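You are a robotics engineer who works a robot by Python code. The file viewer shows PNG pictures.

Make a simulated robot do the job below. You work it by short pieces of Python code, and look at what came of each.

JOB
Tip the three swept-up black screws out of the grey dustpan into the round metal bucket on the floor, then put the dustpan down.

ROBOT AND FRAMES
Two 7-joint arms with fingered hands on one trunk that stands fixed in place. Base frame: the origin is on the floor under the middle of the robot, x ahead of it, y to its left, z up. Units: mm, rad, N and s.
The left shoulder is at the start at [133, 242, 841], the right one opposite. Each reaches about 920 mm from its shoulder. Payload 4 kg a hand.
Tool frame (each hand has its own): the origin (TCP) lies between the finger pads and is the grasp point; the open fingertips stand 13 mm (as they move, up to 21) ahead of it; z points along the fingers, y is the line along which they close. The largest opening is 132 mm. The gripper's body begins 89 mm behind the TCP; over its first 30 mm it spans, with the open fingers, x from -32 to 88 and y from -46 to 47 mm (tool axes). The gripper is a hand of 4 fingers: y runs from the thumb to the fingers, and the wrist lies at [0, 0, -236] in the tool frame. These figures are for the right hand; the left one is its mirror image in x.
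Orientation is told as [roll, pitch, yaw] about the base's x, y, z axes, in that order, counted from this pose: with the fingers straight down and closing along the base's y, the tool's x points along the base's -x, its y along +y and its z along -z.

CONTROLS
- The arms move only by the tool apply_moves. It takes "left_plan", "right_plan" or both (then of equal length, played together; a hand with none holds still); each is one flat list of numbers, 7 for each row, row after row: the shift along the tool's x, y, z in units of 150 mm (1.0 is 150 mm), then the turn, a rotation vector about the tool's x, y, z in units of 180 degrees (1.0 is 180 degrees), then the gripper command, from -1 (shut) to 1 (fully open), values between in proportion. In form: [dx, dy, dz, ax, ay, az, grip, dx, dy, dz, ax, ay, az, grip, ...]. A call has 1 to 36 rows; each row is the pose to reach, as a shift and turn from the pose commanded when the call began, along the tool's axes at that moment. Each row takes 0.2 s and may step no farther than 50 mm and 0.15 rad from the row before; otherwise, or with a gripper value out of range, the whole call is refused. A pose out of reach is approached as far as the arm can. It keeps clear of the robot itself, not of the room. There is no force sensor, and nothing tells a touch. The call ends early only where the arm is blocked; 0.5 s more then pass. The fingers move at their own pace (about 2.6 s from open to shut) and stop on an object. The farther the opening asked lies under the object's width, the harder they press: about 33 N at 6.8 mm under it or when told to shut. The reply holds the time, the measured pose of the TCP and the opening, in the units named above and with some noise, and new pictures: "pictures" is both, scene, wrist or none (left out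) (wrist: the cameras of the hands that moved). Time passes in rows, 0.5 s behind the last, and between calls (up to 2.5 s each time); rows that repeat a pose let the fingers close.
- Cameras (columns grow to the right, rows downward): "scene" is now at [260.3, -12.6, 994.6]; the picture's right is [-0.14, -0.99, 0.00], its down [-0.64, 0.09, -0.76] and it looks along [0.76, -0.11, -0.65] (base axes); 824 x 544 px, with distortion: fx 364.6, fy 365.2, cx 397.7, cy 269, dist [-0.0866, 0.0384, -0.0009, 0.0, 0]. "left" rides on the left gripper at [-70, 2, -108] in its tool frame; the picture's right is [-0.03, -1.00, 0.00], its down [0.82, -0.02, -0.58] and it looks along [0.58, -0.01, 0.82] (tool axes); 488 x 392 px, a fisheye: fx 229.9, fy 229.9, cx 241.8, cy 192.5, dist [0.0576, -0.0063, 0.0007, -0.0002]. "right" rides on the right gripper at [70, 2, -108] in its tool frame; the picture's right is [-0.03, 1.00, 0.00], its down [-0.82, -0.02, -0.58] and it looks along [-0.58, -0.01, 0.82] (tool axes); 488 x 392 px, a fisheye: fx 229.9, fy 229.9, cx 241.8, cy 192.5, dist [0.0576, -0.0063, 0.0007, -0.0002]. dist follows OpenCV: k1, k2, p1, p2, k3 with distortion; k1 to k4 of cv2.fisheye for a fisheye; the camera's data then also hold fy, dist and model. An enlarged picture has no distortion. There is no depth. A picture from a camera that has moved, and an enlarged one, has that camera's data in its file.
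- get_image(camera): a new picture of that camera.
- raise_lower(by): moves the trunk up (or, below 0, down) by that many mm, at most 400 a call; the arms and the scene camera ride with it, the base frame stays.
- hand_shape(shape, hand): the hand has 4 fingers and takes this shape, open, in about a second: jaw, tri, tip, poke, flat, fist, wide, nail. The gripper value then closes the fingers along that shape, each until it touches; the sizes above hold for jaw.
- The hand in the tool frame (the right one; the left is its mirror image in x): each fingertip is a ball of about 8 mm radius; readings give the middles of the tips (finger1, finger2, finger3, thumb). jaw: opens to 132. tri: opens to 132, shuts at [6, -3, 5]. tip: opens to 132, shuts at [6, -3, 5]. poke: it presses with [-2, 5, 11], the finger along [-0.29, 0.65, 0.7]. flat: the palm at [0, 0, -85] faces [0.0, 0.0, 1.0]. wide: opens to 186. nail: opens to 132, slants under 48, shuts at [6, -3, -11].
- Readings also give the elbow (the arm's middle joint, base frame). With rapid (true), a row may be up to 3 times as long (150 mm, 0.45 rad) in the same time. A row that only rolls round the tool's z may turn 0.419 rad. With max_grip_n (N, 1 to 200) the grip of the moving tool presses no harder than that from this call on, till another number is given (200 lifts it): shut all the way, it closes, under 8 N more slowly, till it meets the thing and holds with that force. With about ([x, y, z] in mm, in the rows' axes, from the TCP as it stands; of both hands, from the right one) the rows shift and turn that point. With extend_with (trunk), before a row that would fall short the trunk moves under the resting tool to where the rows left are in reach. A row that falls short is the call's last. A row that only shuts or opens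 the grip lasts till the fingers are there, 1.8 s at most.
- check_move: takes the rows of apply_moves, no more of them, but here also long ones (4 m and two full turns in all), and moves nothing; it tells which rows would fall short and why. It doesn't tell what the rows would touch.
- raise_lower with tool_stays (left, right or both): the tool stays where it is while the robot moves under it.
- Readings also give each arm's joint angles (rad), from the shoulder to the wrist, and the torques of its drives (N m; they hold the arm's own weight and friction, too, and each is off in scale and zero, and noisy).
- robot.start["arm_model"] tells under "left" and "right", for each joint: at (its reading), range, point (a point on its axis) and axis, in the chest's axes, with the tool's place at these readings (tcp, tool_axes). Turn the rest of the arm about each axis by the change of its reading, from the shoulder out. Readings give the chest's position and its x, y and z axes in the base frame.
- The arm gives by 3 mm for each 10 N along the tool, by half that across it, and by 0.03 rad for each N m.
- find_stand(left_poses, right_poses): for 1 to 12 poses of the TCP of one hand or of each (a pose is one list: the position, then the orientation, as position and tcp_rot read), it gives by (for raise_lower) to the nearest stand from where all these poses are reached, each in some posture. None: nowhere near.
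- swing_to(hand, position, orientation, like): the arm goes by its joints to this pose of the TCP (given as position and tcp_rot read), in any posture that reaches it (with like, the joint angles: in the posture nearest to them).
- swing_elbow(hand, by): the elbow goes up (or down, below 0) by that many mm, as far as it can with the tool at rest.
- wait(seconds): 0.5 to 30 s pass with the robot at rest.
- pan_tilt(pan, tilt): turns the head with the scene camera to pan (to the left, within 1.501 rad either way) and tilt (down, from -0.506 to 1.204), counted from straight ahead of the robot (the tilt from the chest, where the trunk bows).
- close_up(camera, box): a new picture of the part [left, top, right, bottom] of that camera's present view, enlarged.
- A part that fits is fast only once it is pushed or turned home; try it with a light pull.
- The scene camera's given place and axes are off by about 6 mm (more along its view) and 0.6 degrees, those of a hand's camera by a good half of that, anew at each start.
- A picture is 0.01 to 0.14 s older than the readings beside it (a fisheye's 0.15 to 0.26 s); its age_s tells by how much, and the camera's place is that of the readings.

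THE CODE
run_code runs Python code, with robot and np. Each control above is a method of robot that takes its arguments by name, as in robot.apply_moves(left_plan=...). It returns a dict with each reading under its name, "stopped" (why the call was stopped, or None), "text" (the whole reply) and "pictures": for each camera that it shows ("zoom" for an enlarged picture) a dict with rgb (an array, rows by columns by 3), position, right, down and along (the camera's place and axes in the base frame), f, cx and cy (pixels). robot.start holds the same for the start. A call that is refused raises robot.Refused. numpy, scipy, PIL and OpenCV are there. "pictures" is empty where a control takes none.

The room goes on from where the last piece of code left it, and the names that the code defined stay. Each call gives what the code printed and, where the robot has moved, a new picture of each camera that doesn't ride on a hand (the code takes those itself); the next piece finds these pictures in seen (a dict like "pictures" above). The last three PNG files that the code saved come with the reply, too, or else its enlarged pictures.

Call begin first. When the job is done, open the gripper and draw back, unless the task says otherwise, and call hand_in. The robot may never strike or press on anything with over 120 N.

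Request:
begin()

```text
The code runs in /workdir/runs/start0.
clock: 0.0
left_position: [539.2, 77.6, 971.6]
left_tcp_rot: [0.0, 0.002, -0.002]
left_opening: 132.0
left_shape: jaw
left_fingertips: [[-18.1, 74.6, 4.9], [18.6, 73.9, 5.7], [17.6, -73.7, 4.8], [-17.1, -73.8, 5.2]]
left_joint angles: [2.698, 0.342, -1.454, 1.335, -0.988, 2.011, -0.403]
left_joint torques: [15.79, 1.42, 6.27, -2.77, 0.16, -0.16, -0.04]
left_elbow: [401.1, 330.9, 1055.4]
right_position: [546.2, -354.3, 886.7]
right_tcp_rot: [0.0, 0.001, 0.001]
right_opening: 132.0
right_shape: jaw
right_fingertips: [[17.4, 73.9, 5.4], [-18.5, 74.0, 4.9], [-18.4, -73.9, 4.6], [18.5, -73.8, 5.4]]
right_joint angles: [2.704, 0.991, -1.669, 1.62, 1.983, -2.011, -0.867]
right_joint torques: [14.55, -7.21, 9.34, -1.8, -0.02, -0.1, -0.16]
right_elbow: [302.4, -523.3, 972.3]
trunk travel left (down, up): [-75.0, 680.0]
chest position: [115.7, 0.2, 847.7]
chest axes: [[0.8962, 0.0, -0.4437], [0.0, 1.0, 0.0], [0.4437, 0.0, 0.8962]]
head pan, tilt: [-0.141, 0.702]
at 0 s; pictures: scene
```

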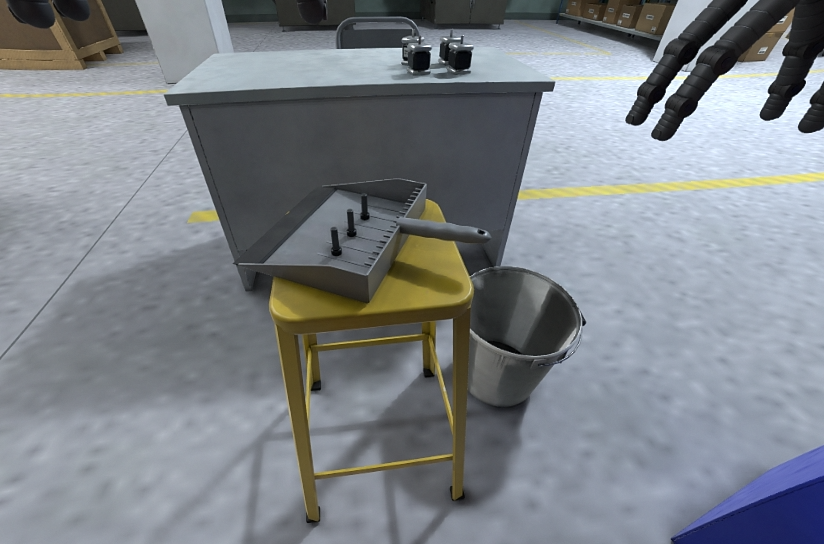

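```python
import numpy as np, cv2
from PIL import Image
print(robot.start.keys())
print(robot.start['arm_model'])
s=robot.start['pictures']['scene']
print({k:v for k,v in s.items() if k!='rgb'})
z=robot.close_up(camera='scene',box=[220,150,510,340])
Image.fromarray(z['pictures']['zoom']['rgb']).save('z1.png')
print({k:v for k,v in z['pictures']['zoom'].items() if k!='rgb'}, z['pictures']['zoom']['rgb'].shape)
r=robot.get_image(camera='right'); Image.fromarray(r['pictures']['right']['rgb']).save('r.png')
l=robot.get_image(camera='left'); Image.fromarray(l['pictures']['left']['rgb']).save('l.png')
print({k:v for k,v in r['pictures']['right'].items() if k!='rgb'})
```

```text
dict_keys(['stopped', 'text', 'clock', 'left_position', 'left_tcp_rot', 'left_opening', 'left_shape', 'left_fingertips', 'left_joint angles', 'left_joint torques', 'left_elbow', 'right_position', 'right_tcp_rot', 'right_opening', 'right_shape', 'right_fingertips', 'right_joint angles', 'right_joint torques', 'right_elbow', 'trunk travel left (down, up)', 'chest position', 'chest axes', 'head pan, tilt', 'pictures', 'arm_model'])
{'left': {'at': [2.69776, 0.34191, -1.45316, 1.3357, -0.98786, 2.01079, -0.40369], 'range': [[-1.15192, 2.96706], [-0.40143, 2.56563], [-2.56563, 2.56563], [0.03491, 2.51327], [-2.86234, 2.86234], [-2.00713, 2.00713], [-3.00197, 3.00197]], 'point': [[18.3, 170.4, 1.0], [18.3, 242.4, 1.0], [61.1, 278.0, 91.3], [162.0, 332.1, 312.9], [187.4, 262.0, 392.3], [216.1, 77.4, 512.1], [240.6, 77.4, 462.8]], 'axis': [[0.0, -1.0, 0.0], [-0.9037, 0.0, 0.4282], [-0.4034, -0.3353, -0.8514], [0.9143, -0.1106, -0.3897], [-0.1294, 0.8318, -0.5398], [0.8237, 0.3932, 0.4085], [-0.4443, 0.0001, 0.8959]], 'slides': [False, False, False, False, False, False, False], 'tcp': [321.1, 77.4, 300.3], 'tool_axes':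 [[-0.8959, -0.0004, -0.4443], [-0.0003, 1.0, -0.0003], [0.4443, -0.0001, -0.8959]]}, 'right': {'at': [2.70282, 0.99082, -1.66819, 1.62001, 1.98322, -2.01114, -0.86708], 'range': [[-1.15192, 2.96706], [-0.40143, 2.56563], [-2.56563, 2.56563], [0.03491, 2.51327], [-2.86234, 2.86234], [-2.00713, 2.00713], [-3.00197, 3.00197]], 'point': [[18.3, -170.4, 1.0], [18.3, -242.4, 1.0], [42.9, -331.1, 53.7], [113.9, -521.3, 198.5], [166.5, -485.1, 286.7], [261.7, -355.1, 439.4], [286.1, -355.1, 390.1]], 'axis': [[0.0, -1.0, 0.0], [0.9058, 0.0, -0.4236], [0.2321, -0.8365, 0.4964], [-0.8671, 0.0533, 0.4953], [0.4288, 0.5858, 0.6877], [0.5798, -0.7622, 0.2878], [0.4439, -0.0007, -0.8961]], 'slides': [False, False, False, False, False, False, False], 'tcp': [366.6, -355.2, 227.6], 'tool_axes': [[-0.8961, -0.0003, -0.4439], [0.0, 1.0, -0.0008], [0.4439, -0.0007, -0.8961]]}}
{'position': array([260.3, -12.6, 994.6]), 'right': array([-1.407e-01, -9.900e-01,  2.000e-04]), 'down': array([-0.6397,  0.0908, -0.7633]), 'along': array([ 0.7557, -0.1075, -0.6461]), 'f': 364.6, 'cx': 397.7, 'cy': 269.0, 'fy': 365.2, 'dist': array([-0.0866,  0.0384, -0.0009,  0.    ,  0.    ]), 'model': 'radial', 'age_s': 0.018}
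{'position': array([260.3, -12.6, 994.6]), 'right': array([-1.407e-01, -9.900e-01,  2.000e-04]), 'down': array([-0.6397,  0.0908, -0.7633]), 'along': array([ 0.7557, -0.1075, -0.6461]), 'f': 1013.5, 'cx': 506.8, 'cy': 339.9, 'age_s': 0.018} (543, 824, 3)
{'position': array([ 477.1, -352.1,  995.6]), 'right': array([2.390e-02, 9.997e-01, 1.000e-04]), 'down': array([ 0.8178, -0.0196,  0.5751]), 'along': array([ 0.5749, -0.0137, -0.818 ]), 'f': 229.9, 'cx': 241.8, 'cy': 192.5, 'fy': 229.9, 'dist': array([ 0.0576, -0.0063,  0.0007, -0.0002]), 'model': 'fisheye', 'age_s': 0.231}
at 0 s; pictures: z1.png, r.png, l.png
```

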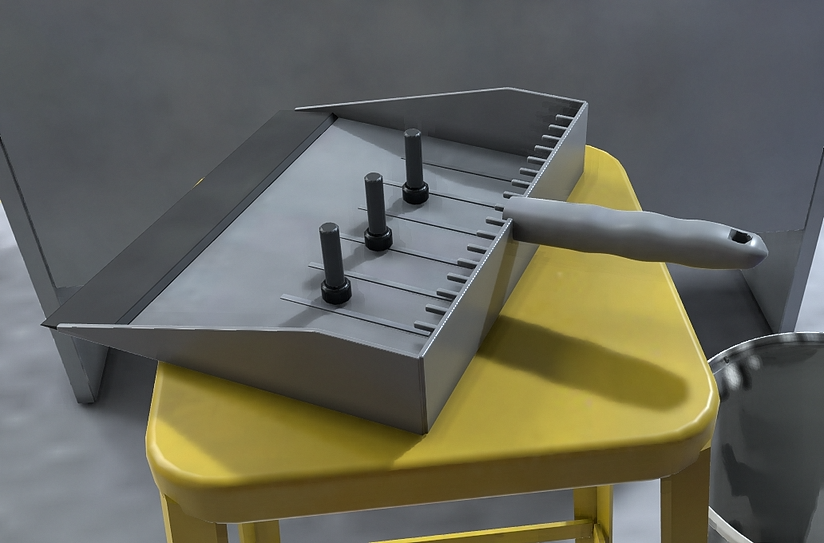

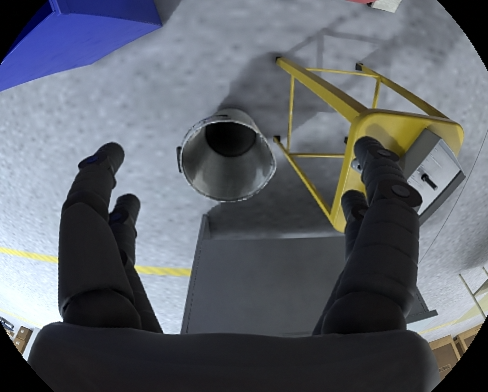

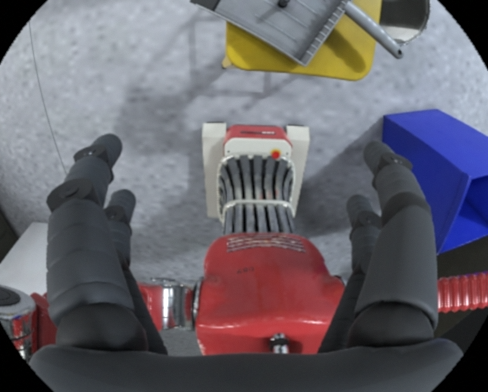

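```python
from scipy.spatial.transform import Rotation as Rot
from scipy.optimize import least_squares
np.set_printoptions(precision=3,suppress=True)
R0=np.array([[-1,0,0],[0,1,0],[0,0,-1.]])
def Rof(rpy): return Rot.from_euler('xyz',rpy).as_matrix()@R0
def rpyof(R): return Rot.from_matrix(R@R0.T).as_euler('xyz')
def ray(c,u,v):
    p=np.array([[[u,v]]],float)
    K=np.array([[c['f'],0,c['cx']],[0,c.get('fy',c['f']),c['cy']],[0,0,1]])
    if c.get('model')=='fisheye': x,y=cv2.fisheye.undistortPoints(p,K,np.array(c['dist']))[0,0]
    elif c.get('model')=='radial': x,y=cv2.undistortPointsIter(p,K,np.array(c['dist']),None,None,(3,100,1e-9))[0,0]
    else: x,y=(u-c['cx'])/c['f'],(v-c['cy'])/c.get('fy',c['f'])
    d=x*np.array(c['right'])+y*np.array(c['down'])+np.array(c['along'])
    return np.array(c['position'],float),d/np.linalg.norm(d)
def proj(c,P):
    P=np.atleast_2d(P).astype(float)-c['position']
    X=np.stack([P@c['right'],P@c['down'],P@c['along']],1)
    K=np.array([[c['f'],0,c['cx']],[0,c.get('fy',c['f']),c['cy']],[0,0,1]])
    if c.get('model')=='fisheye':
        r=np.hypot(X[:,0],X[:,1]); th=np.arctan2(r,X[:,2]); k=c['dist']
        td=th*(1+k[0]*th**2+k[1]*th**4+k[2]*th**6+k[3]*th**8)
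        return np.stack([K[0,0]*td*X[:,0]/r+K[0,2],K[1,1]*td*X[:,1]/r+K[1,2]],1)
    d=np.array(c['dist']) if c.get('model')=='radial' else np.zeros(5)
    return cv2.projectPoints(X,np.zeros(3),np.zeros(3),K,d)[0][:,0]
def onz(c,u,v,z):
    o,d=ray(c,u,v); return o+d*(z-o[2])/d[2]
def tri(*obs):
    A=np.zeros((3,3));b=np.zeros(3);rs=[ray(*o) for o in obs]
    for o,d in rs:
        M=np.eye(3)-np.outer(d,d);A+=M;b+=M@o
    P=np.linalg.solve(A,b)
    return P,[round(float(np.linalg.norm(np.cross(P-o,d))),1) for o,d in rs]
def save(c,n,k=1):
    im=Image.fromarray(c['rgb'])
    if k!=1: im=im.resize((int(im.width*k),int(im.height*k)),Image.LANCZOS)
    im.save(n)
def zoom(cam,box,n=None):
    c=robot.close_up(camera=cam,box=box)['pictures']['zoom']
    if n: save(c,n)
    return c
S0=s; Z1=z['pictures']['zoom']; Rc0=r['pictures']['right']; Lc0=l['pictures']['left']
ZL=zoom('left',[180,0,440,130],'zl.png')
ZR=zoom('right',[160,90,300,220],'zr.png')
ZB=zoom('scene',[440,250,620,420],'zb.png')
```

```text
at 0 s; pictures: zl.png, zr.png, zb.png
```

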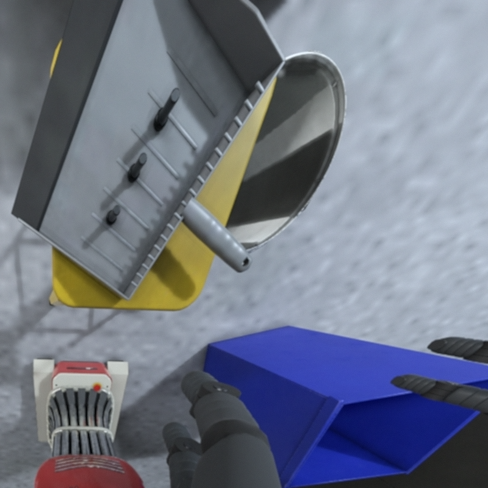

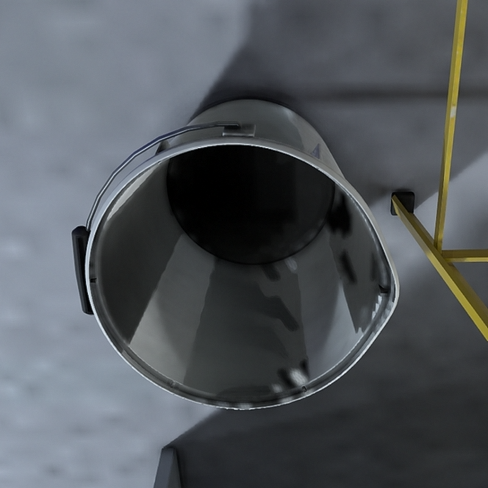

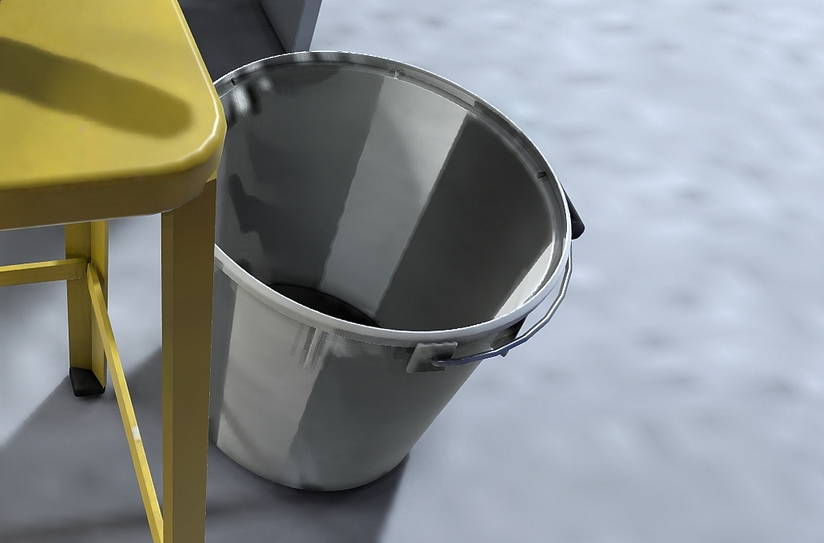

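```python
print('hole',tri((Z1,741,236),(ZL,246,262)))
print('tip',tri((Z1,767,254),(ZL,247,269)))
print('root top',tri((Z1,511,198),(ZL,188,203)))
print('near back corner top',tri((Z1,421,357),(ZL,128,298)))
print('far back corner top',tri((Z1,586,102),(ZL,284,60)))
print('near lip corner',tri((Z1,42,324),(ZL,13,213)))
print('screw tops',tri((Z1,329,227),(ZL,116,209)),tri((Z1,373,176),(ZL,143,157)),tri((Z1,413,131),(ZL,176,92)))
print('screw heads',tri((Z1,336,292),(ZL,111,219)),tri((Z1,378,240),(ZL,133,175)),tri((Z1,415,194),(ZL,159,124)))
# bucket
rimB=[(215,82),(260,60),(320,51),(400,63),(470,92),(530,140),(562,185),(571,230),(560,275),(520,313),(460,335),(400,341),(340,330),(280,305),(235,277)]
rimR=[(240,142),(180,149),(130,175),(97,220),(86,270),(100,325),(140,375),(190,400),(240,409),(300,397),(345,370),(380,240),(350,190),(300,155)]
def res(p):
    out=[]
    for c,pts in((ZB,rimB),(ZR,rimR)):
        for u,v in pts:
            P=onz(c,u,v,p[2]); out.append(np.hypot(*(P[:2]-p[:2]))-p[3])
    return out
f=least_squares(res,[750,-350,280,140]);print(f.x,np.round(f.fun))
for uv in [(313,520),(457,497),(316,388),(429,375)]: print('foot',onz(S0,*uv,0))
for uv in [(250,291),(495,268),(672,541)]: print('foot',onz(S0,*uv,0))
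```

```text
hole (array([ 638.409, -177.387,  721.718]), [1.1, 1.1])
tip (array([ 631.028, -188.424,  715.149]), [1.5, 1.5])
root top (array([695.198, -75.148, 716.167]), [1.6, 1.6])
near back corner top (array([589.836, -21.217, 707.222]), [1.1, 1.1])
far back corner top (array([ 795.131, -134.39 ,  714.551]), [1.7, 1.7])
near lip corner (array([689.01 , 163.292, 667.315]), [2.2, 2.2])
screw tops (array([688.131,  16.329, 712.463]), [0.8, 0.8]) (array([730.821,  -7.615, 714.233]), [0.4, 0.4]) (array([773.837, -31.588, 715.534]), [0.8, 0.8])
screw heads (array([685.785,  16.334, 674.   ]), [0.0, 0.0]) (array([728.307,  -7.006, 675.109]), [0.4, 0.4]) (array([768.85 , -29.988, 677.311]), [0.9, 0.9])
[ 835.741 -405.259  337.257  153.509] [  9.  11.  11.   6.   2.  -3.  -4.  -6.  -6.  -6.  -4.   1.   3.   4.
   7.   2.   4.   6.   5.   4.   1.  -1.  -6.  -8. -12. -12.  -6.  -2.
   1.]
foot [537.521 151.396   0.   ]
foot [ 539.084 -200.608    0.   ]
foot [898.277 150.573   0.   ]
foot [ 896.544 -203.178    0.   ]
foot [1371.721  424.848    0.   ]
foot [1371.737 -589.518   -0.   ]
foot [ 373.872 -667.637    0.   ]
at 0 s; pictures: none, as the robot has not moved
```

```python
AM=robot.start['arm_model']['right']
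last=robot.start
def fk(q,st=None):
    st=st or last
    Rm=np.eye(3);t=np.zeros(3);pts=[]
    for i in range(7):
        a=np.array(AM['axis'][i]);a/=np.linalg.norm(a);p=np.array(AM['point'][i])
        pts.append(Rm@p+t)
        Ri=Rot.from_rotvec(a*(q[i]-AM['at'][i])).as_matrix()
        t=Rm@(p-Ri@p)+t;Rm=Rm@Ri
    C=np.array(st['chest axes']).T;cp=np.array(st['chest position'])
    return C@(Rm@np.array(AM['tcp'])+t)+cp, C@Rm@np.array(AM['tool_axes']).T, np.array(pts)@C.T+cp
print(fk(last['right_joint angles']))
rng_=np.array(AM['range'])
def ik(P,R,q0):
    def e(q):
        p,r,_=fk(q); return np.r_[p-P,300*Rot.from_matrix(r@R.T).as_rotvec(),2*(q-q0)]
    f=least_squares(e,np.clip(q0,rng_[:,0]+.03,rng_[:,1]-.03),bounds=(rng_[:,0]+.02,rng_[:,1]-.02))
    return f.x,np.linalg.norm(f.fun[:6])
def Rz(a): return Rot.from_euler('z',a,degrees=True).as_matrix()
def Ry(a): return Rot.from_euler('y',a,degrees=True).as_matrix()
def Rtool(yaw,lean): return Rz(yaw)@Ry(-lean)@R0   # lean>0: fingers point forward
q0=np.array(last['right_joint angles'])
for lean in (0,15,30,45):
    q,e=ik(np.array([662,-133,705]),Rtool(61,lean),q0); print('lean',lean,'grasp',q,round(e,1))
    for yaw in (0,20,40):
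        qq=q
        for tilt in (0,30,55):
            Rp=Rz(yaw)@Ry(tilt)
            lip=np.array([815,-405,400])
            P=lip-Rp@np.array([275,0,-45])
            qq,e=ik(P,Rtool(yaw,lean-tilt),qq); print('   yaw',yaw,'tilt',tilt,P.round(),qq.round(2),round(e,1))
```

```text
(array([ 545.218, -355.177,  889.25 ]), array([[-1.   ,  0.   ,  0.001],
       [ 0.   ,  1.   , -0.001],
       [-0.001, -0.001, -1.   ]]), array([[ 132.544, -170.2  ,  840.476],
       [ 132.544, -242.2  ,  840.476],
       [ 177.918, -330.91 ,  876.835],
       [ 305.667, -521.141,  975.211],
       [ 391.929, -484.965, 1030.952],
       [ 545.008, -355.008, 1125.609],
       [ 545.042, -355.024, 1070.6  ]]))
lean 0 grasp [ 2.287  0.49  -1.678  1.451  1.794 -1.613 -1.681] 0.0
   yaw 0 tilt 0 [ 540. -405.  445.] [ 1.94  1.2  -1.92  1.82  1.42 -1.16 -0.92] 0.0
   yaw 0 tilt 30 [ 599. -405.  576.] [ 2.06  0.79 -1.82  1.11  1.85 -1.88 -1.25] 0.0
   yaw 0 tilt 55 [ 694. -405.  651.] [ 2.23  0.38 -2.55  0.62  2.39 -1.99 -1.6 ] 101.9
   yaw 20 tilt 0 [ 557. -499.  445.] [ 1.96  1.26 -1.93  1.59  1.54 -1.14 -1.58] 0.0
   yaw 20 tilt 30 [ 612. -479.  576.] [ 2.11  0.78 -1.95  1.01  1.71 -1.85 -1.73] 0.0
   yaw 20 tilt 55 [ 701. -446.  651.] [ 2.17  0.31 -2.55  0.49  2.07 -1.99 -2.04] 84.1
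   yaw 40 tilt 0 [ 604. -582.  445.] [ 1.89  1.14 -1.87  1.16  1.69 -1.16 -2.27] 0.0
   yaw 40 tilt 30 [ 650. -544.  576.] [ 2.1   0.71 -2.01  0.79  1.58 -1.75 -2.22] 0.0
   yaw 40 tilt 55 [ 722. -483.  651.] [ 2.04  0.2  -2.46  0.18  1.71 -1.99 -2.51] 54.4
lean 15 grasp [ 2.251  0.667 -1.625  1.631  1.776 -1.383 -1.671] 0.0
   yaw 0 tilt 0 [ 540. -405.  445.] [ 1.84  1.34 -1.87  2.01  1.1  -0.97 -0.74] 0.1
   yaw 0 tilt 30 [ 599. -405.  576.] [ 2.05  0.98 -1.71  1.43  1.71 -1.69 -1.12] 0.0
   yaw 0 tilt 55 [ 694. -405.  651.] [ 2.2   0.34 -2.55  0.42  2.4  -1.99 -1.68] 46.7
   yaw 20 tilt 0 [ 557. -499.  445.] [ 1.9   1.42 -1.91  1.73  1.48 -0.85 -1.59] 0.0
   yaw 20 tilt 30 [ 612. -479.  576.] [ 2.17  0.98 -1.9   1.29  1.69 -1.65 -1.63] 0.0
   yaw 20 tilt 55 [ 701. -446.  651.] [ 2.14  0.28 -2.55  0.28  2.16 -1.99 -2.12] 38.2
   yaw 40 tilt 0 [ 604. -582.  445.] [ 1.8   1.27 -1.78  1.22  1.88 -0.97 -2.44] 0.0
   yaw 40 tilt 30 [ 650. -544.  576.] [ 2.15  0.9  -1.94  1.02  1.63 -1.6  -2.17] 0.0
   yaw 40 tilt 55 [ 722. -483.  651.] [ 2.07  0.27 -2.06  0.18  1.51 -1.93 -2.49] 30.5
lean 30 grasp [ 2.188  0.832 -1.589  1.777  1.76  -1.126 -1.699] 0.0
   yaw 0 tilt 0 [ 540. -405.  445.] [ 1.68  1.44 -1.82  2.13  0.66 -0.79 -0.46] 0.1
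   yaw 0 tilt 30 [ 599. -405.  576.] [ 1.99  1.14 -1.59  1.7   1.55 -1.51 -1.01] 0.0
   yaw 0 tilt 55 [ 694. -405.  651.] [ 2.12  0.39 -1.92  0.33  1.86 -1.99 -1.66] 0.6
   yaw 20 tilt 0 [ 557. -499.  445.] [ 1.83  1.53 -1.93  1.8   1.47 -0.51 -1.64] 0.0
   yaw 20 tilt 30 [ 612. -479.  576.] [ 2.19  1.17 -1.87  1.52  1.64 -1.42 -1.58] 0.0
   yaw 20 tilt 55 [ 701. -446.  651.] [ 2.1   0.35 -1.89  0.22  1.66 -1.95 -2.11] 1.6
   yaw 40 tilt 0 [ 604. -582.  445.] [ 1.63  1.35 -1.66  1.21  2.21 -0.81 -2.76] 0.1
   yaw 40 tilt 30 [ 650. -544.  576.] [ 2.12  1.08 -1.8   1.18  1.67 -1.45 -2.18] 0.0
   yaw 40 tilt 55 [ 722. -483.  651.] [ 2.1   0.34 -1.92  0.19  1.56 -1.84 -2.48] 5.6
lean 45 grasp [ 2.098  0.974 -1.569  1.881  1.774 -0.841 -1.781] 0.0
   yaw 0 tilt 0 [ 540. -405.  445.] [ 1.48  1.48 -1.79  2.18  0.03 -0.7  -0.  ] 0.1
   yaw 0 tilt 30 [ 599. -405.  576.] [ 1.86  1.29 -1.48  1.93  1.34 -1.31 -0.91] 0.0
   yaw 0 tilt 55 [ 694. -405.  651.] [ 2.05  0.74 -1.47  1.01  1.57 -1.85 -1.3 ] 0.1
   yaw 20 tilt 0 [ 557. -499.  445.] [ 1.72  1.59 -1.97  1.8   1.82 -0.12 -2.05] 0.1
   yaw 20 tilt 30 [ 612. -479.  576.] [ 2.17  1.35 -1.84  1.7   1.59 -1.18 -1.57] 0.0
   yaw 20 tilt 55 [ 701. -446.  651.] [ 2.22  0.73 -1.84  0.91  1.74 -1.72 -1.76] 0.1
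   yaw 40 tilt 0 [ 604. -582.  445.] [ 0.74  1.26 -0.55  1.12  2.23 -0.92 -2.98] 0.2
   yaw 40 tilt 30 [ 650. -544.  576.] [ 1.41  1.15 -0.75  1.28  1.43 -1.52 -2.25] 0.0
   yaw 40 tilt 55 [ 722. -483.  651.] [ 1.93  0.64 -1.08  0.72  1.07 -1.92 -2.29] 0.1
at 0 s; pictures: none, as the robot has not moved
```

```python
from scipy.spatial.transform import Slerp
cmd={'P':np.array(last['right_position'],float),'R':Rof(last['right_tcp_rot']),'g':1.0}
def G(op): return op/66-1
def show(o):
    print('t',o['clock'],'stopped',o['stopped'],'pos',o['right_position'],'rot',o['right_tcp_rot'],'open',o['right_opening'])
    print('  q',o['right_joint angles'],'tq',o['right_joint torques'],'elbow',o['right_elbow'],'chest',o['chest position'])
def rows_for(poses,g):
    rows=[]
    for P,R in poses:
        rows+=list(cmd['R'].T@(P-cmd['P'])/150)+list(Rot.from_matrix(cmd['R'].T@R).as_rotvec()/np.pi)+[g]
    return [float(x) for x in rows]
def interp(P,R,step=20,astep=0.07,P0=None,Ra=None,ease=True):
    P0=cmd['P'] if P0 is None else P0; Ra=cmd['R'] if Ra is None else Ra
    P=np.array(P,float); rv=Rot.from_matrix(Ra.T@R).as_rotvec()
    n=max(np.linalg.norm(P-P0)/step,np.linalg.norm(rv)/astep,1)
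    n=int(np.ceil(n*(1.5 if ease else 1)))
    ts=np.arange(1,n+1)/n
    if ease: ts=ts*ts*(3-2*ts)
    return [(P0+(P-P0)*t,Ra@Rot.from_rotvec(rv*t).as_matrix()) for t in ts]
def play(poses,g=None,**kw):
    global last
    g=cmd['g'] if g is None else g
    for i in range(0,len(poses),36):
        ch=poses[i:i+36]
        o=robot.apply_moves(right_plan=rows_for(ch,g),**kw); last=o
        cmd['g']=g
        err=np.linalg.norm(np.array(o['right_position'])-ch[-1][0])
        if o['stopped'] or err>15:
            print('!!',o['text']); cmd['P']=np.array(o['right_position'],float);cmd['R']=Rof(o['right_tcp_rot']); break
        cmd['P'],cmd['R']=ch[-1]
    show(o); return o
def go(P,R=None,g=None,step=25,astep=0.09,**kw):
    return play(interp(P,cmd['R'] if R is None else R,step,astep),g,**kw)
def check(poses):
    o=robot.check_move(right_plan=rows_for(poses,cmd['g'])); print(o['text']); return o
def wrist(n='r.png',k=2):
    c=robot.get_image(camera='right')['pictures']['right']; save(c,n,k); return c
Rg=Rtool(61,30); Pg=np.array([662,-133,705.])
Pp=Pg-130*Rg[:,2]
check([(Pp,Rg)])
o=go(Pp,Rg,g=G(22))
robot.wait(seconds=1)
W1=wrist()
print(o['right_fingertips'])
```

```text
every row is in reach
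right fingertips at the last pose, as now bent (base frame): [[559.0, -166.0, 806.0], [575.0, -139.0, 824.0], [704.0, -211.0, 824.0], [689.0, -238.0, 806.0]]
t 5.2 stopped None pos [630.0, -191.4, 819.6] rot [0.001, -0.523, 1.062] open 22.3
  q [2.363, 0.948, -1.482, 1.768, 1.941, -1.367, -1.758] tq [16.72, -2.14, 10.96, -1.12, 0.16, 0.32, -0.13] elbow [351.2, -511.2, 917.2] chest [115.6, 0.2, 847.9]
[[18.0, 19.1, 5.8], [-18.2, 19.3, 4.1], [-18.4, -19.9, 4.6], [17.9, -18.9, 4.6]]
at 6 s; pictures: scene, r.png
```

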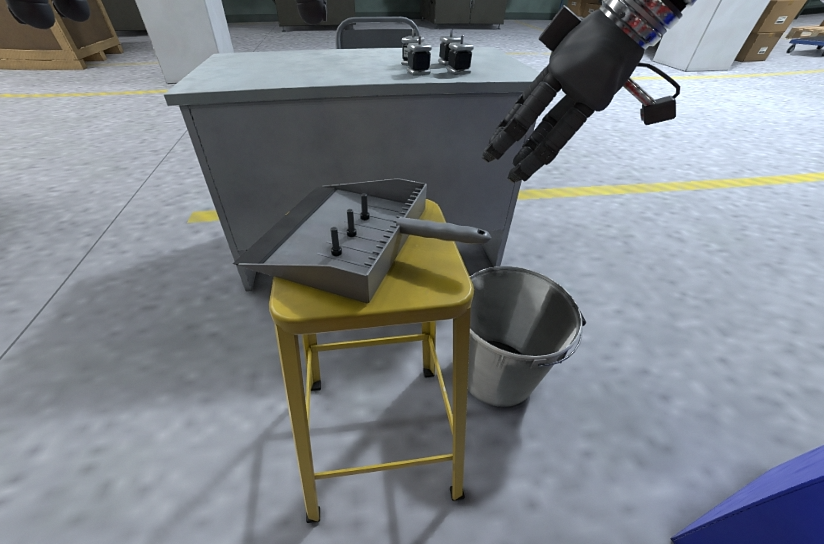

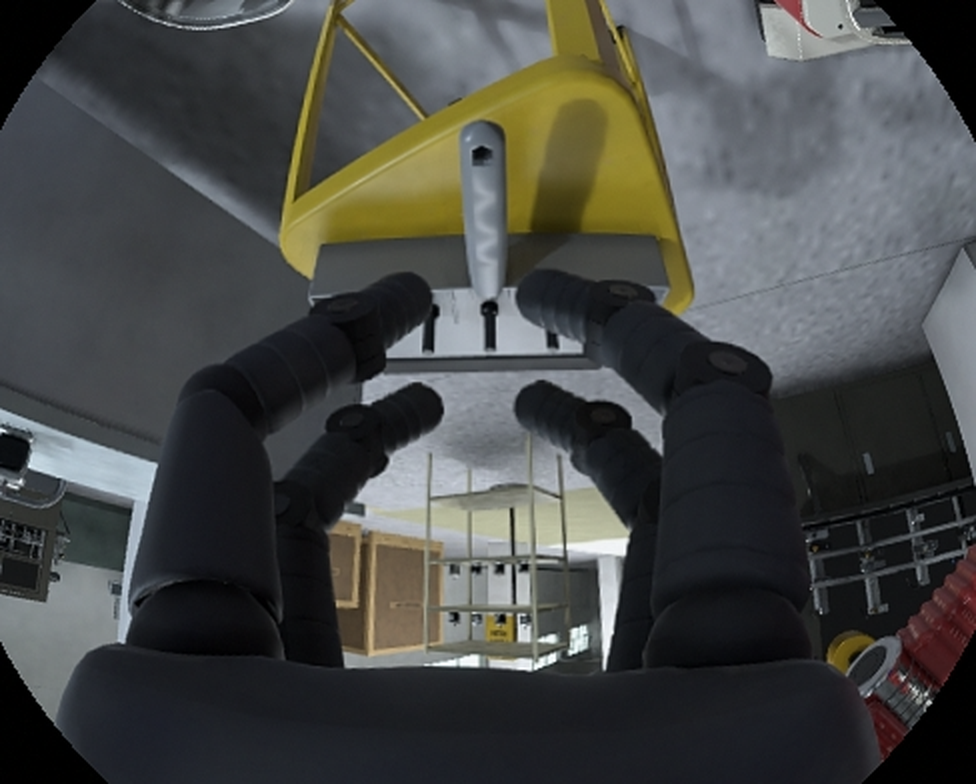

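```python
ZW=zoom('right',[140,40,350,200],'zw.png')
def Rx(a): return Rot.from_euler('x',a,degrees=True).as_matrix()
def Rpan(yaw,tilt): return Rz(yaw)@Ry(tilt)
def Rgrip(phi): return Rx(-phi)@R0   # wrist toward the pan's left
q0=np.array(last['right_joint angles'])
for phi in (0,20,35):
    q,e=ik(np.array([668,-122,705]),Rpan(61,0)@Rgrip(phi),q0); print('phi',phi,'grasp',q.round(2),round(e,1),fk(q)[2][5].round())
    for yaw in (30,45,60,75):
        qq=q
        for tilt in (0,30,50,70):
            Rp=Rpan(yaw,tilt)
            lip=np.array([835,-405,390])-Rz(yaw)@[40,0,0]
            P=lip-Rp@np.array([260,0,-45])
            qq,e=ik(P,Rp@Rgrip(phi),qq); print('   yaw',yaw,'tilt',tilt,P.round(),qq.round(2),round(e,1))
```

```text
phi 0 grasp [ 2.3   0.45 -1.71  1.41  1.82 -1.59 -1.69] 0.0 [ 668. -122.  941.]
   yaw 30 tilt 0 [ 575. -555.  435.] [ 1.94  1.21 -1.96  1.36  1.64 -1.11 -1.96] 0.0
   yaw 30 tilt 30 [ 625. -526.  559.] [ 2.1   0.75 -2.04  0.89  1.66 -1.76 -2.  ] 0.0
   yaw 30 tilt 50 [ 685. -491.  618.] [ 2.02  0.27 -2.55  0.2   1.95 -1.99 -2.35] 39.5
   yaw 30 tilt 70 [ 760. -448.  650.] [ 2.03  0.18 -2.55  0.29  1.74 -1.99 -2.37] 139.9
   yaw 45 tilt 0 [ 623. -617.  435.] [ 1.83  1.04 -1.84  0.89  1.78 -1.17 -2.54] 0.0
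   yaw 45 tilt 30 [ 663. -577.  559.] [ 2.04  0.64 -2.04  0.6   1.57 -1.67 -2.43] 0.0
   yaw 45 tilt 50 [ 713. -527.  618.] [ 1.99  0.28 -2.17  0.18  1.45 -1.87 -2.58] 37.2
   yaw 45 tilt 70 [ 774. -466.  650.] [ 1.98  0.11 -2.54  0.18  1.55 -1.99 -2.61] 103.7
   yaw 60 tilt 0 [ 685. -665.  435.] [ 1.7   0.84 -1.47  0.46  1.58 -1.25 -2.98] 33.0
   yaw 60 tilt 30 [ 714. -615.  559.] [ 1.93  0.48 -1.75  0.18  1.27 -1.54 -2.89] 13.1
   yaw 60 tilt 50 [ 749. -555.  618.] [ 1.96  0.3  -1.9   0.18  1.09 -1.71 -2.78] 35.0
   yaw 60 tilt 70 [ 792. -480.  650.] [ 1.93  0.12 -2.01  0.18  0.91 -1.86 -2.75] 77.4
   yaw 75 tilt 0 [ 757. -695.  435.] [ 1.78  0.85 -1.68  0.61  1.57 -1.1  -2.98] 106.3
   yaw 75 tilt 30 [ 772. -639.  559.] [ 2.01  0.54 -2.15  0.36  1.56 -1.32 -2.98] 41.7
   yaw 75 tilt 50 [ 790. -572.  618.] [ 1.99  0.28 -2.27  0.18  1.4  -1.49 -2.94] 33.2
   yaw 75 tilt 70 [ 813. -489.  650.] [ 1.94  0.1  -2.37  0.18  1.19 -1.66 -2.84] 50.2
phi 20 grasp [ 2.37  0.46 -1.78  1.69  1.52 -1.53 -1.44] 0.0 [597. -83. 927.]
   yaw 30 tilt 0 [ 575. -555.  435.] [ 2.02  1.26 -2.1   1.66  1.11 -1.04 -1.47] 0.0
   yaw 30 tilt 30 [ 625. -526.  559.] [ 2.17  0.85 -2.09  1.31  1.37 -1.67 -1.74] 0.0
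   yaw 30 tilt 50 [ 685. -491.  618.] [ 2.05  0.37 -2.14  0.55  1.37 -1.92 -2.18] 0.1
   yaw 30 tilt 70 [ 760. -448.  650.] [ 1.96  0.07 -2.5   0.18  1.46 -1.99 -2.52] 77.2
   yaw 45 tilt 0 [ 623. -617.  435.] [ 1.98  1.21 -2.06  1.36  1.31 -0.86 -2.02] 0.0
   yaw 45 tilt 30 [ 663. -577.  559.] [ 2.19  0.86 -2.15  1.21  1.29 -1.49 -2.05] 0.0
   yaw 45 tilt 50 [ 713. -527.  618.] [ 2.11  0.45 -2.2   0.73  1.3  -1.75 -2.29] 0.0
   yaw 45 tilt 70 [ 774. -466.  650.] [ 1.93  0.09 -2.27  0.18  1.13 -1.84 -2.65] 46.4
   yaw 60 tilt 0 [ 685. -665.  435.] [ 1.79  1.05 -1.81  0.87  1.63 -0.82 -2.74] 0.1
   yaw 60 tilt 30 [ 714. -615.  559.] [ 2.1   0.86 -2.02  1.04  1.18 -1.33 -2.4 ] 0.0
   yaw 60 tilt 50 [ 749. -555.  618.] [ 2.11  0.54 -2.12  0.82  1.11 -1.59 -2.45] 0.0
   yaw 60 tilt 70 [ 792. -480.  650.] [ 1.92  0.09 -2.22  0.18  1.   -1.66 -2.74] 16.1
   yaw 75 tilt 0 [ 757. -695.  435.] [ 1.72  0.94 -1.67  0.7   1.57 -0.79 -2.98] 57.9
   yaw 75 tilt 30 [ 772. -639.  559.] [ 2.    0.77 -1.89  0.75  1.18 -1.14 -2.8 ] 0.0
   yaw 75 tilt 50 [ 790. -572.  618.] [ 2.08  0.6  -2.04  0.85  0.96 -1.41 -2.62] 0.0
   yaw 75 tilt 70 [ 813. -489.  650.] [ 2.02  0.29 -2.16  0.62  0.85 -1.59 -2.65] 0.0
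phi 35 grasp [ 2.37  0.44 -1.82  1.85  1.26 -1.59 -1.24] 0.0 [549. -56. 899.]
   yaw 30 tilt 0 [ 575. -555.  435.] [ 2.    1.23 -2.18  1.79  0.72 -1.13 -1.12] 0.0
   yaw 30 tilt 30 [ 625. -526.  559.] [ 2.18  0.89 -2.13  1.53  1.11 -1.68 -1.58] 0.0
   yaw 30 tilt 50 [ 685. -491.  618.] [ 2.13  0.51 -2.15  1.02  1.2  -1.89 -1.95] 0.0
   yaw 30 tilt 70 [ 760. -448.  650.] [ 1.92  0.06 -2.27  0.18  1.09 -1.88 -2.55] 36.3
   yaw 45 tilt 0 [ 623. -617.  435.] [ 2.    1.26 -2.17  1.56  0.79 -0.8  -1.53] 0.0
   yaw 45 tilt 30 [ 663. -577.  559.] [ 2.22  0.95 -2.2   1.48  0.99 -1.44 -1.84] 0.0
   yaw 45 tilt 50 [ 713. -527.  618.] [ 2.19  0.6  -2.22  1.16  1.08 -1.69 -2.07] 0.0
   yaw 45 tilt 70 [ 774. -466.  650.] [ 1.91  0.07 -2.28  0.2   1.03 -1.71 -2.63] 2.2
   yaw 60 tilt 0 [ 685. -665.  435.] [ 1.92  1.16 -2.11  1.18  1.2  -0.49 -2.19] 0.1
   yaw 60 tilt 30 [ 714. -615.  559.] [ 2.22  0.97 -2.22  1.35  0.94 -1.16 -2.11] 0.0
   yaw 60 tilt 50 [ 749. -555.  618.] [ 2.23  0.68 -2.27  1.22  0.95 -1.47 -2.21] 0.0
   yaw 60 tilt 70 [ 792. -480.  650.] [ 2.11  0.32 -2.33  0.85  0.95 -1.64 -2.42] 0.0
   yaw 75 tilt 0 [ 757. -695.  435.] [ 1.65  1.01 -1.65  0.78  1.57 -0.51 -2.98] 29.8
   yaw 75 tilt 30 [ 772. -639.  559.] [ 1.93  0.99 -1.77  1.12  0.84 -0.99 -2.57] 0.0
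   yaw 75 tilt 50 [ 790. -572.  618.] [ 2.02  0.82 -1.87  1.22  0.62 -1.34 -2.5 ] 0.0
   yaw 75 tilt 70 [ 813. -489.  650.] [ 2.03  0.55 -1.98  1.11  0.51 -1.6  -2.54] 0.0
at 6 s; pictures: zw.png
```

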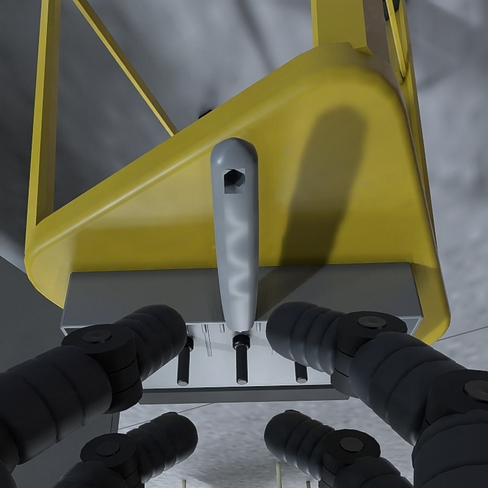

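```python
ZH=zoom('scene',[380,195,510,275],'zh.png')
ZL2=zoom('left',[335,-5,415,70],'zl2.png') if False else zoom('left',[335,0,410,70],'zl2.png')
ZW2=zoom('right',[190,55,295,160],'zw2.png')
```

```text
at 6 s; pictures: zh.png, zl2.png, zw2.png
```

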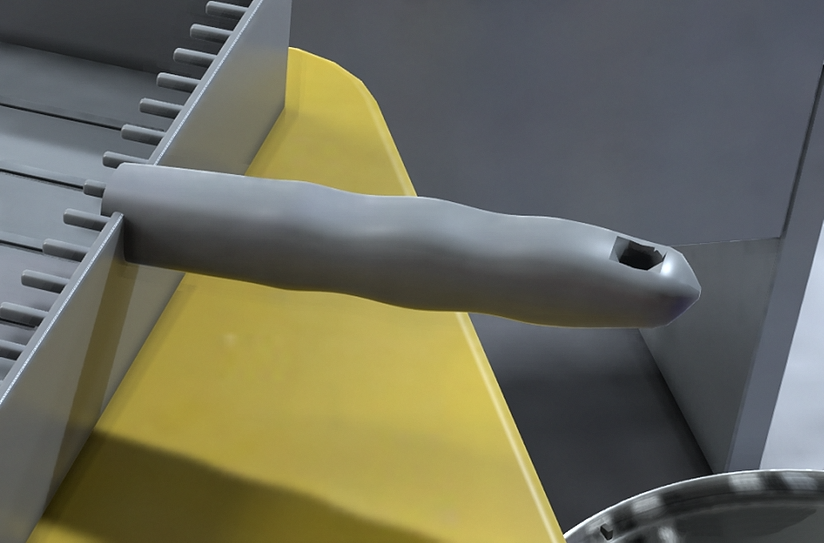

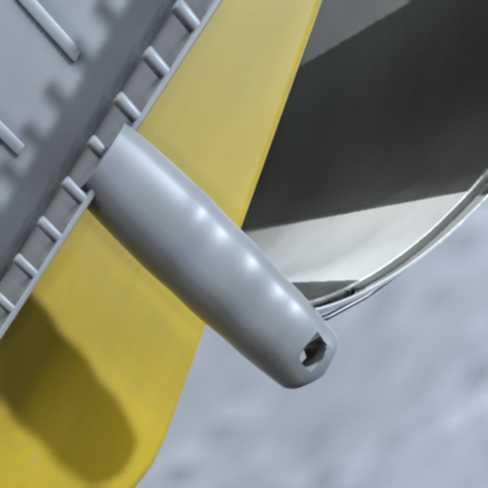

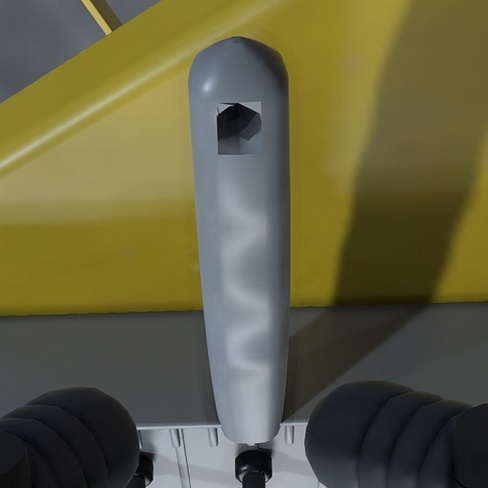

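```python
print('hole',tri((ZH,638,252),(ZL2,313,350),(ZW2,239,128)))
print('hole',tri((ZH,638,252),(ZW2,239,128)))
print('tip',tri((ZH,700,291),(ZW2,238,38)))
print('near back top',tri((Z1,421,357),(ZL,128,298),(ZW,422,318)))
print('far back top',tri((Z1,586,102),(ZL,284,60),(ZW,62,328)))
print('near back bot',tri((Z1,425,433),(ZW,410,263)))
print('far back bot',tri((Z1,584,172),(ZW,71,272)))
edges=[(ZH,[(200,169),(300,181),(360,194),(430,198),(500,213),(560,218),(200,274),(290,290),(350,294),(420,309),(480,313),(560,326)]),
       (ZW2,[(191,130),(195,200),(200,270),(205,330),(289,130),(290,200),(290,270),(289,330)]),
       (ZL2,[(170,163),(220,211),(270,262),(130,251),(180,298),(230,343)])]
def res(p,ed):
    A=np.array([p[0],-80,p[1]]);B=np.array([p[2],-180,p[3]]);a=(B-A)/np.linalg.norm(B-A);out=[]
    for c,pts in ed:
        for u,v in pts:
            o,d=ray(c,u,v);n=np.cross(a,d);n/=np.linalg.norm(n);out.append(abs((o-A)@n)-p[4])
    return out
for ed in (edges,edges[:2]):
    f=least_squares(res,[692,705,636,710,12],args=(ed,));print(f.x,np.round(f.fun,1), np.degrees(np.arctan2(100,f.x[0]-f.x[2])))
```

```text
hole (array([ 637.471, -180.056,  716.551]), [5.5, 2.3, 6.7])
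hole (array([ 635.001, -180.999,  718.956]), [5.9, 5.9])
tip (array([ 627.865, -193.204,  713.226]), [5.7, 5.7])
near back top (array([586.823, -22.629, 703.855]), [4.9, 3.1, 6.9])
far back top (array([ 797.349, -137.608,  706.125]), [7.3, 1.4, 8.3])
near back bot (array([584.043, -24.499, 659.654]), [6.1, 6.1])
far back bot (array([ 792.506, -139.984,  661.278]), [7.6, 7.6])
[689.198 708.332 633.151 717.279  10.957] [ 0.5  0.8 -0.2  1.  -0.2  0.5  0.7  1.2  0.1  1.  -0.1  0.1 -1.4 -1.1
 -0.9 -0.9 -1.6 -0.9 -0.1  0.3  0.3  0.8  0.9  0.1 -0.1 -0.7] 60.73032417046255
[687.41  709.338 633.259 717.087  10.881] [ 0.6  1.  -0.1  1.1 -0.   0.6  0.6  1.2  0.   1.  -0.1  0.1 -1.5 -0.9
 -0.5 -0.2 -1.4 -0.8 -0.5 -0.3] 61.56394364099463
at 6 s; pictures: none, as the robot has not moved
```

```python
rows=[]
for t in np.linspace(0,1,9)[1:]: rows+=[60*t/150,220*t/150,0,0,0,0,1]
print(robot.check_move(left_plan=rows)['text'])
o=robot.apply_moves(left_plan=rows); print(o['stopped'],o['left_position'],o['left_elbow'])
Ph=np.array([665,-124,711.])
Ra=Rpan(61,0)@Rgrip(-20)
go(Ph-110*Ra[:,2],Ra,g=G(60)); robot.wait(seconds=0.6)
Wa=wrist('wa.png'); Sa=robot.get_image(camera='scene')['pictures']['scene']; oa=last
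Rg=Rpan(61,0)@Rgrip(30)
go(Ph-110*Rg[:,2],Rg,g=G(60)); robot.wait(seconds=0.6)
Wb=wrist('wb.png'); ob=last
```

```text
left hand would fall short: row 7, 8 (row 7: joint 1, 6 at its end (1 is at the shoulder); short by 9.0 mm and 0.0 rad; another posture of the arm reaches the last pose; with extend_with the robot looks for a place from which the rows are in reach)
left fingertips at the last pose, as now bent (base frame): [[495.0, 371.0, 969.0], [459.0, 371.0, 969.0], [459.0, 223.0, 969.0], [495.0, 223.0, 969.0]]
None [487.9, 259.9, 972.2] [295.7, 478.4, 1047.3]
t 11.8 stopped None pos [697.9, -141.8, 817.2] rot [0.347, -0.003, 1.064] open 60.1
  q [2.353, 0.201, -1.635, 0.609, 2.065, -2.021, -2.105] tq [23.02, 0.25, 5.68, -0.83, 0.27, -0.15, -0.14] elbow [468.7, -281.8, 953.9] chest [115.2, 0.2, 848.1]
t 15.7 stopped None pos [617.1, -98.4, 807.6] rot [-0.526, 0.001, 1.066] open 60.1
  q [2.623, 0.407, -1.756, 1.833, 1.606, -1.653, -1.283] tq [17.38, 0.62, 8.99, -2.65, -0.57, -0.2, -0.15] elbow [418.3, -355.1, 1023.1] chest [116.5, -0.0, 845.7]
at 16 s; pictures: scene, wa.png, wb.png
```

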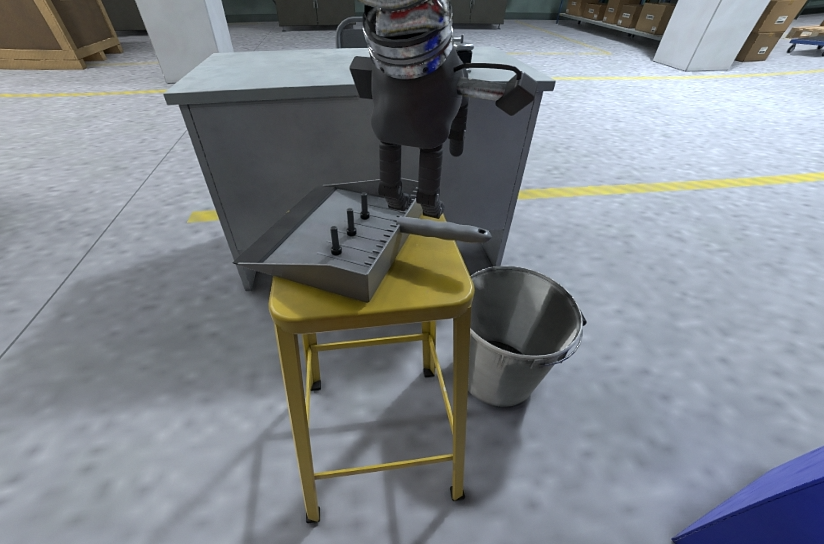

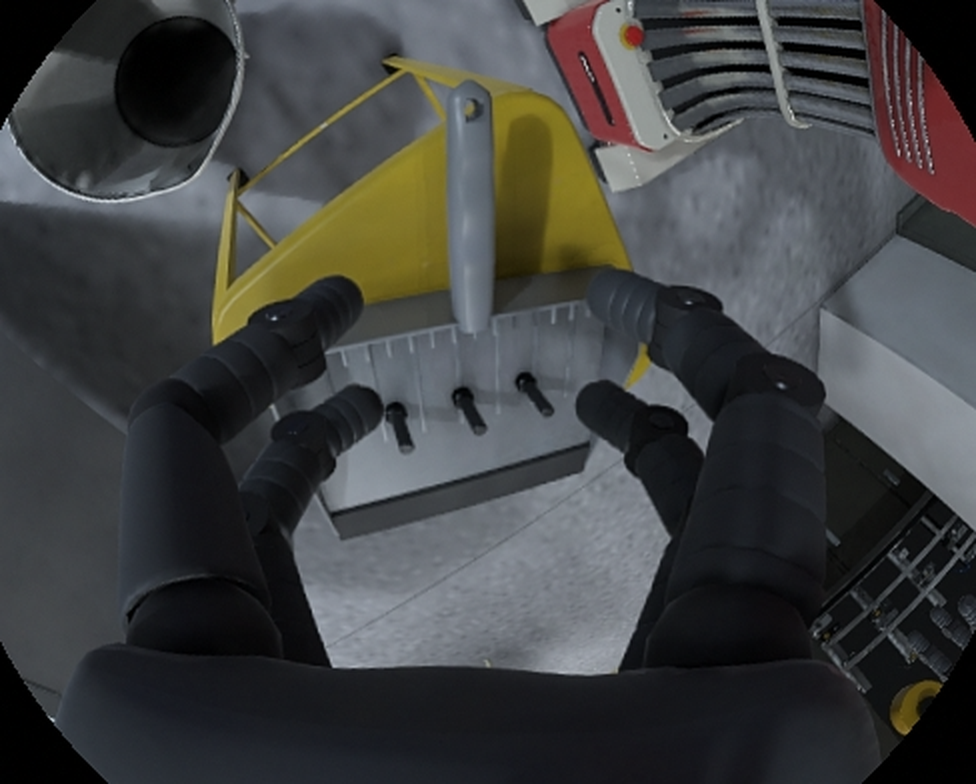

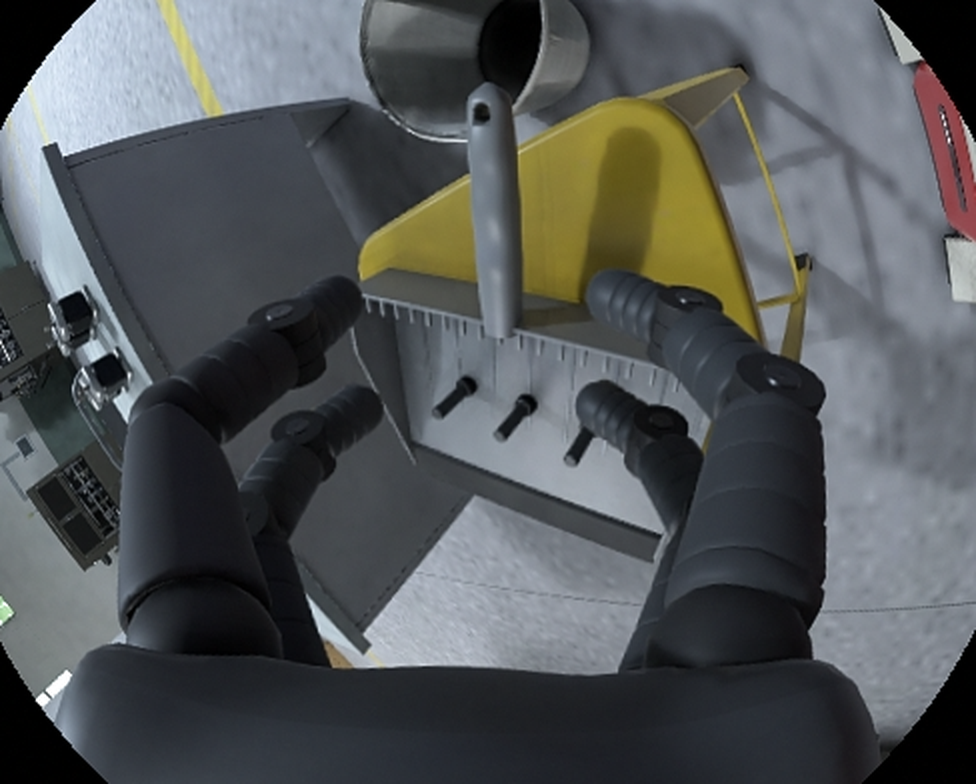

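```python
def overlay(c,pts,n,k=3,box=None,rad=None):
    im=cv2.resize(c['rgb'],None,fx=k,fy=k,interpolation=cv2.INTER_CUBIC)
    im=(255*(im/255.)**0.6).astype(np.uint8)
    for P in pts:
        u,v=(proj(c,P)[0]+.5)*k-.5
        rr=2 if rad is None else int(rad/np.linalg.norm(P-c['position'])*c['f']*k)
        cv2.circle(im,(int(round(u)),int(round(v))),rr,(255,0,0),1)
    if box: im=im[box[1]*k:box[3]*k,box[0]*k:box[2]*k]
    Image.fromarray(im).save(n)
def tips(o): return np.array(o['right_fingertips'])@Rof(o['right_tcp_rot']).T+o['right_position']
ZT=zoom('right',[150,100,330,250])
overlay(ZT,tips(last),'a.png',2,rad=8)
overlay(Wa,[],'b.png',4,box=(130,20,350,280))
overlay(Wb,[],'c.png',4,box=(130,20,350,290))
```

```text
at 16 s; pictures: a.png, b.png, c.png
```

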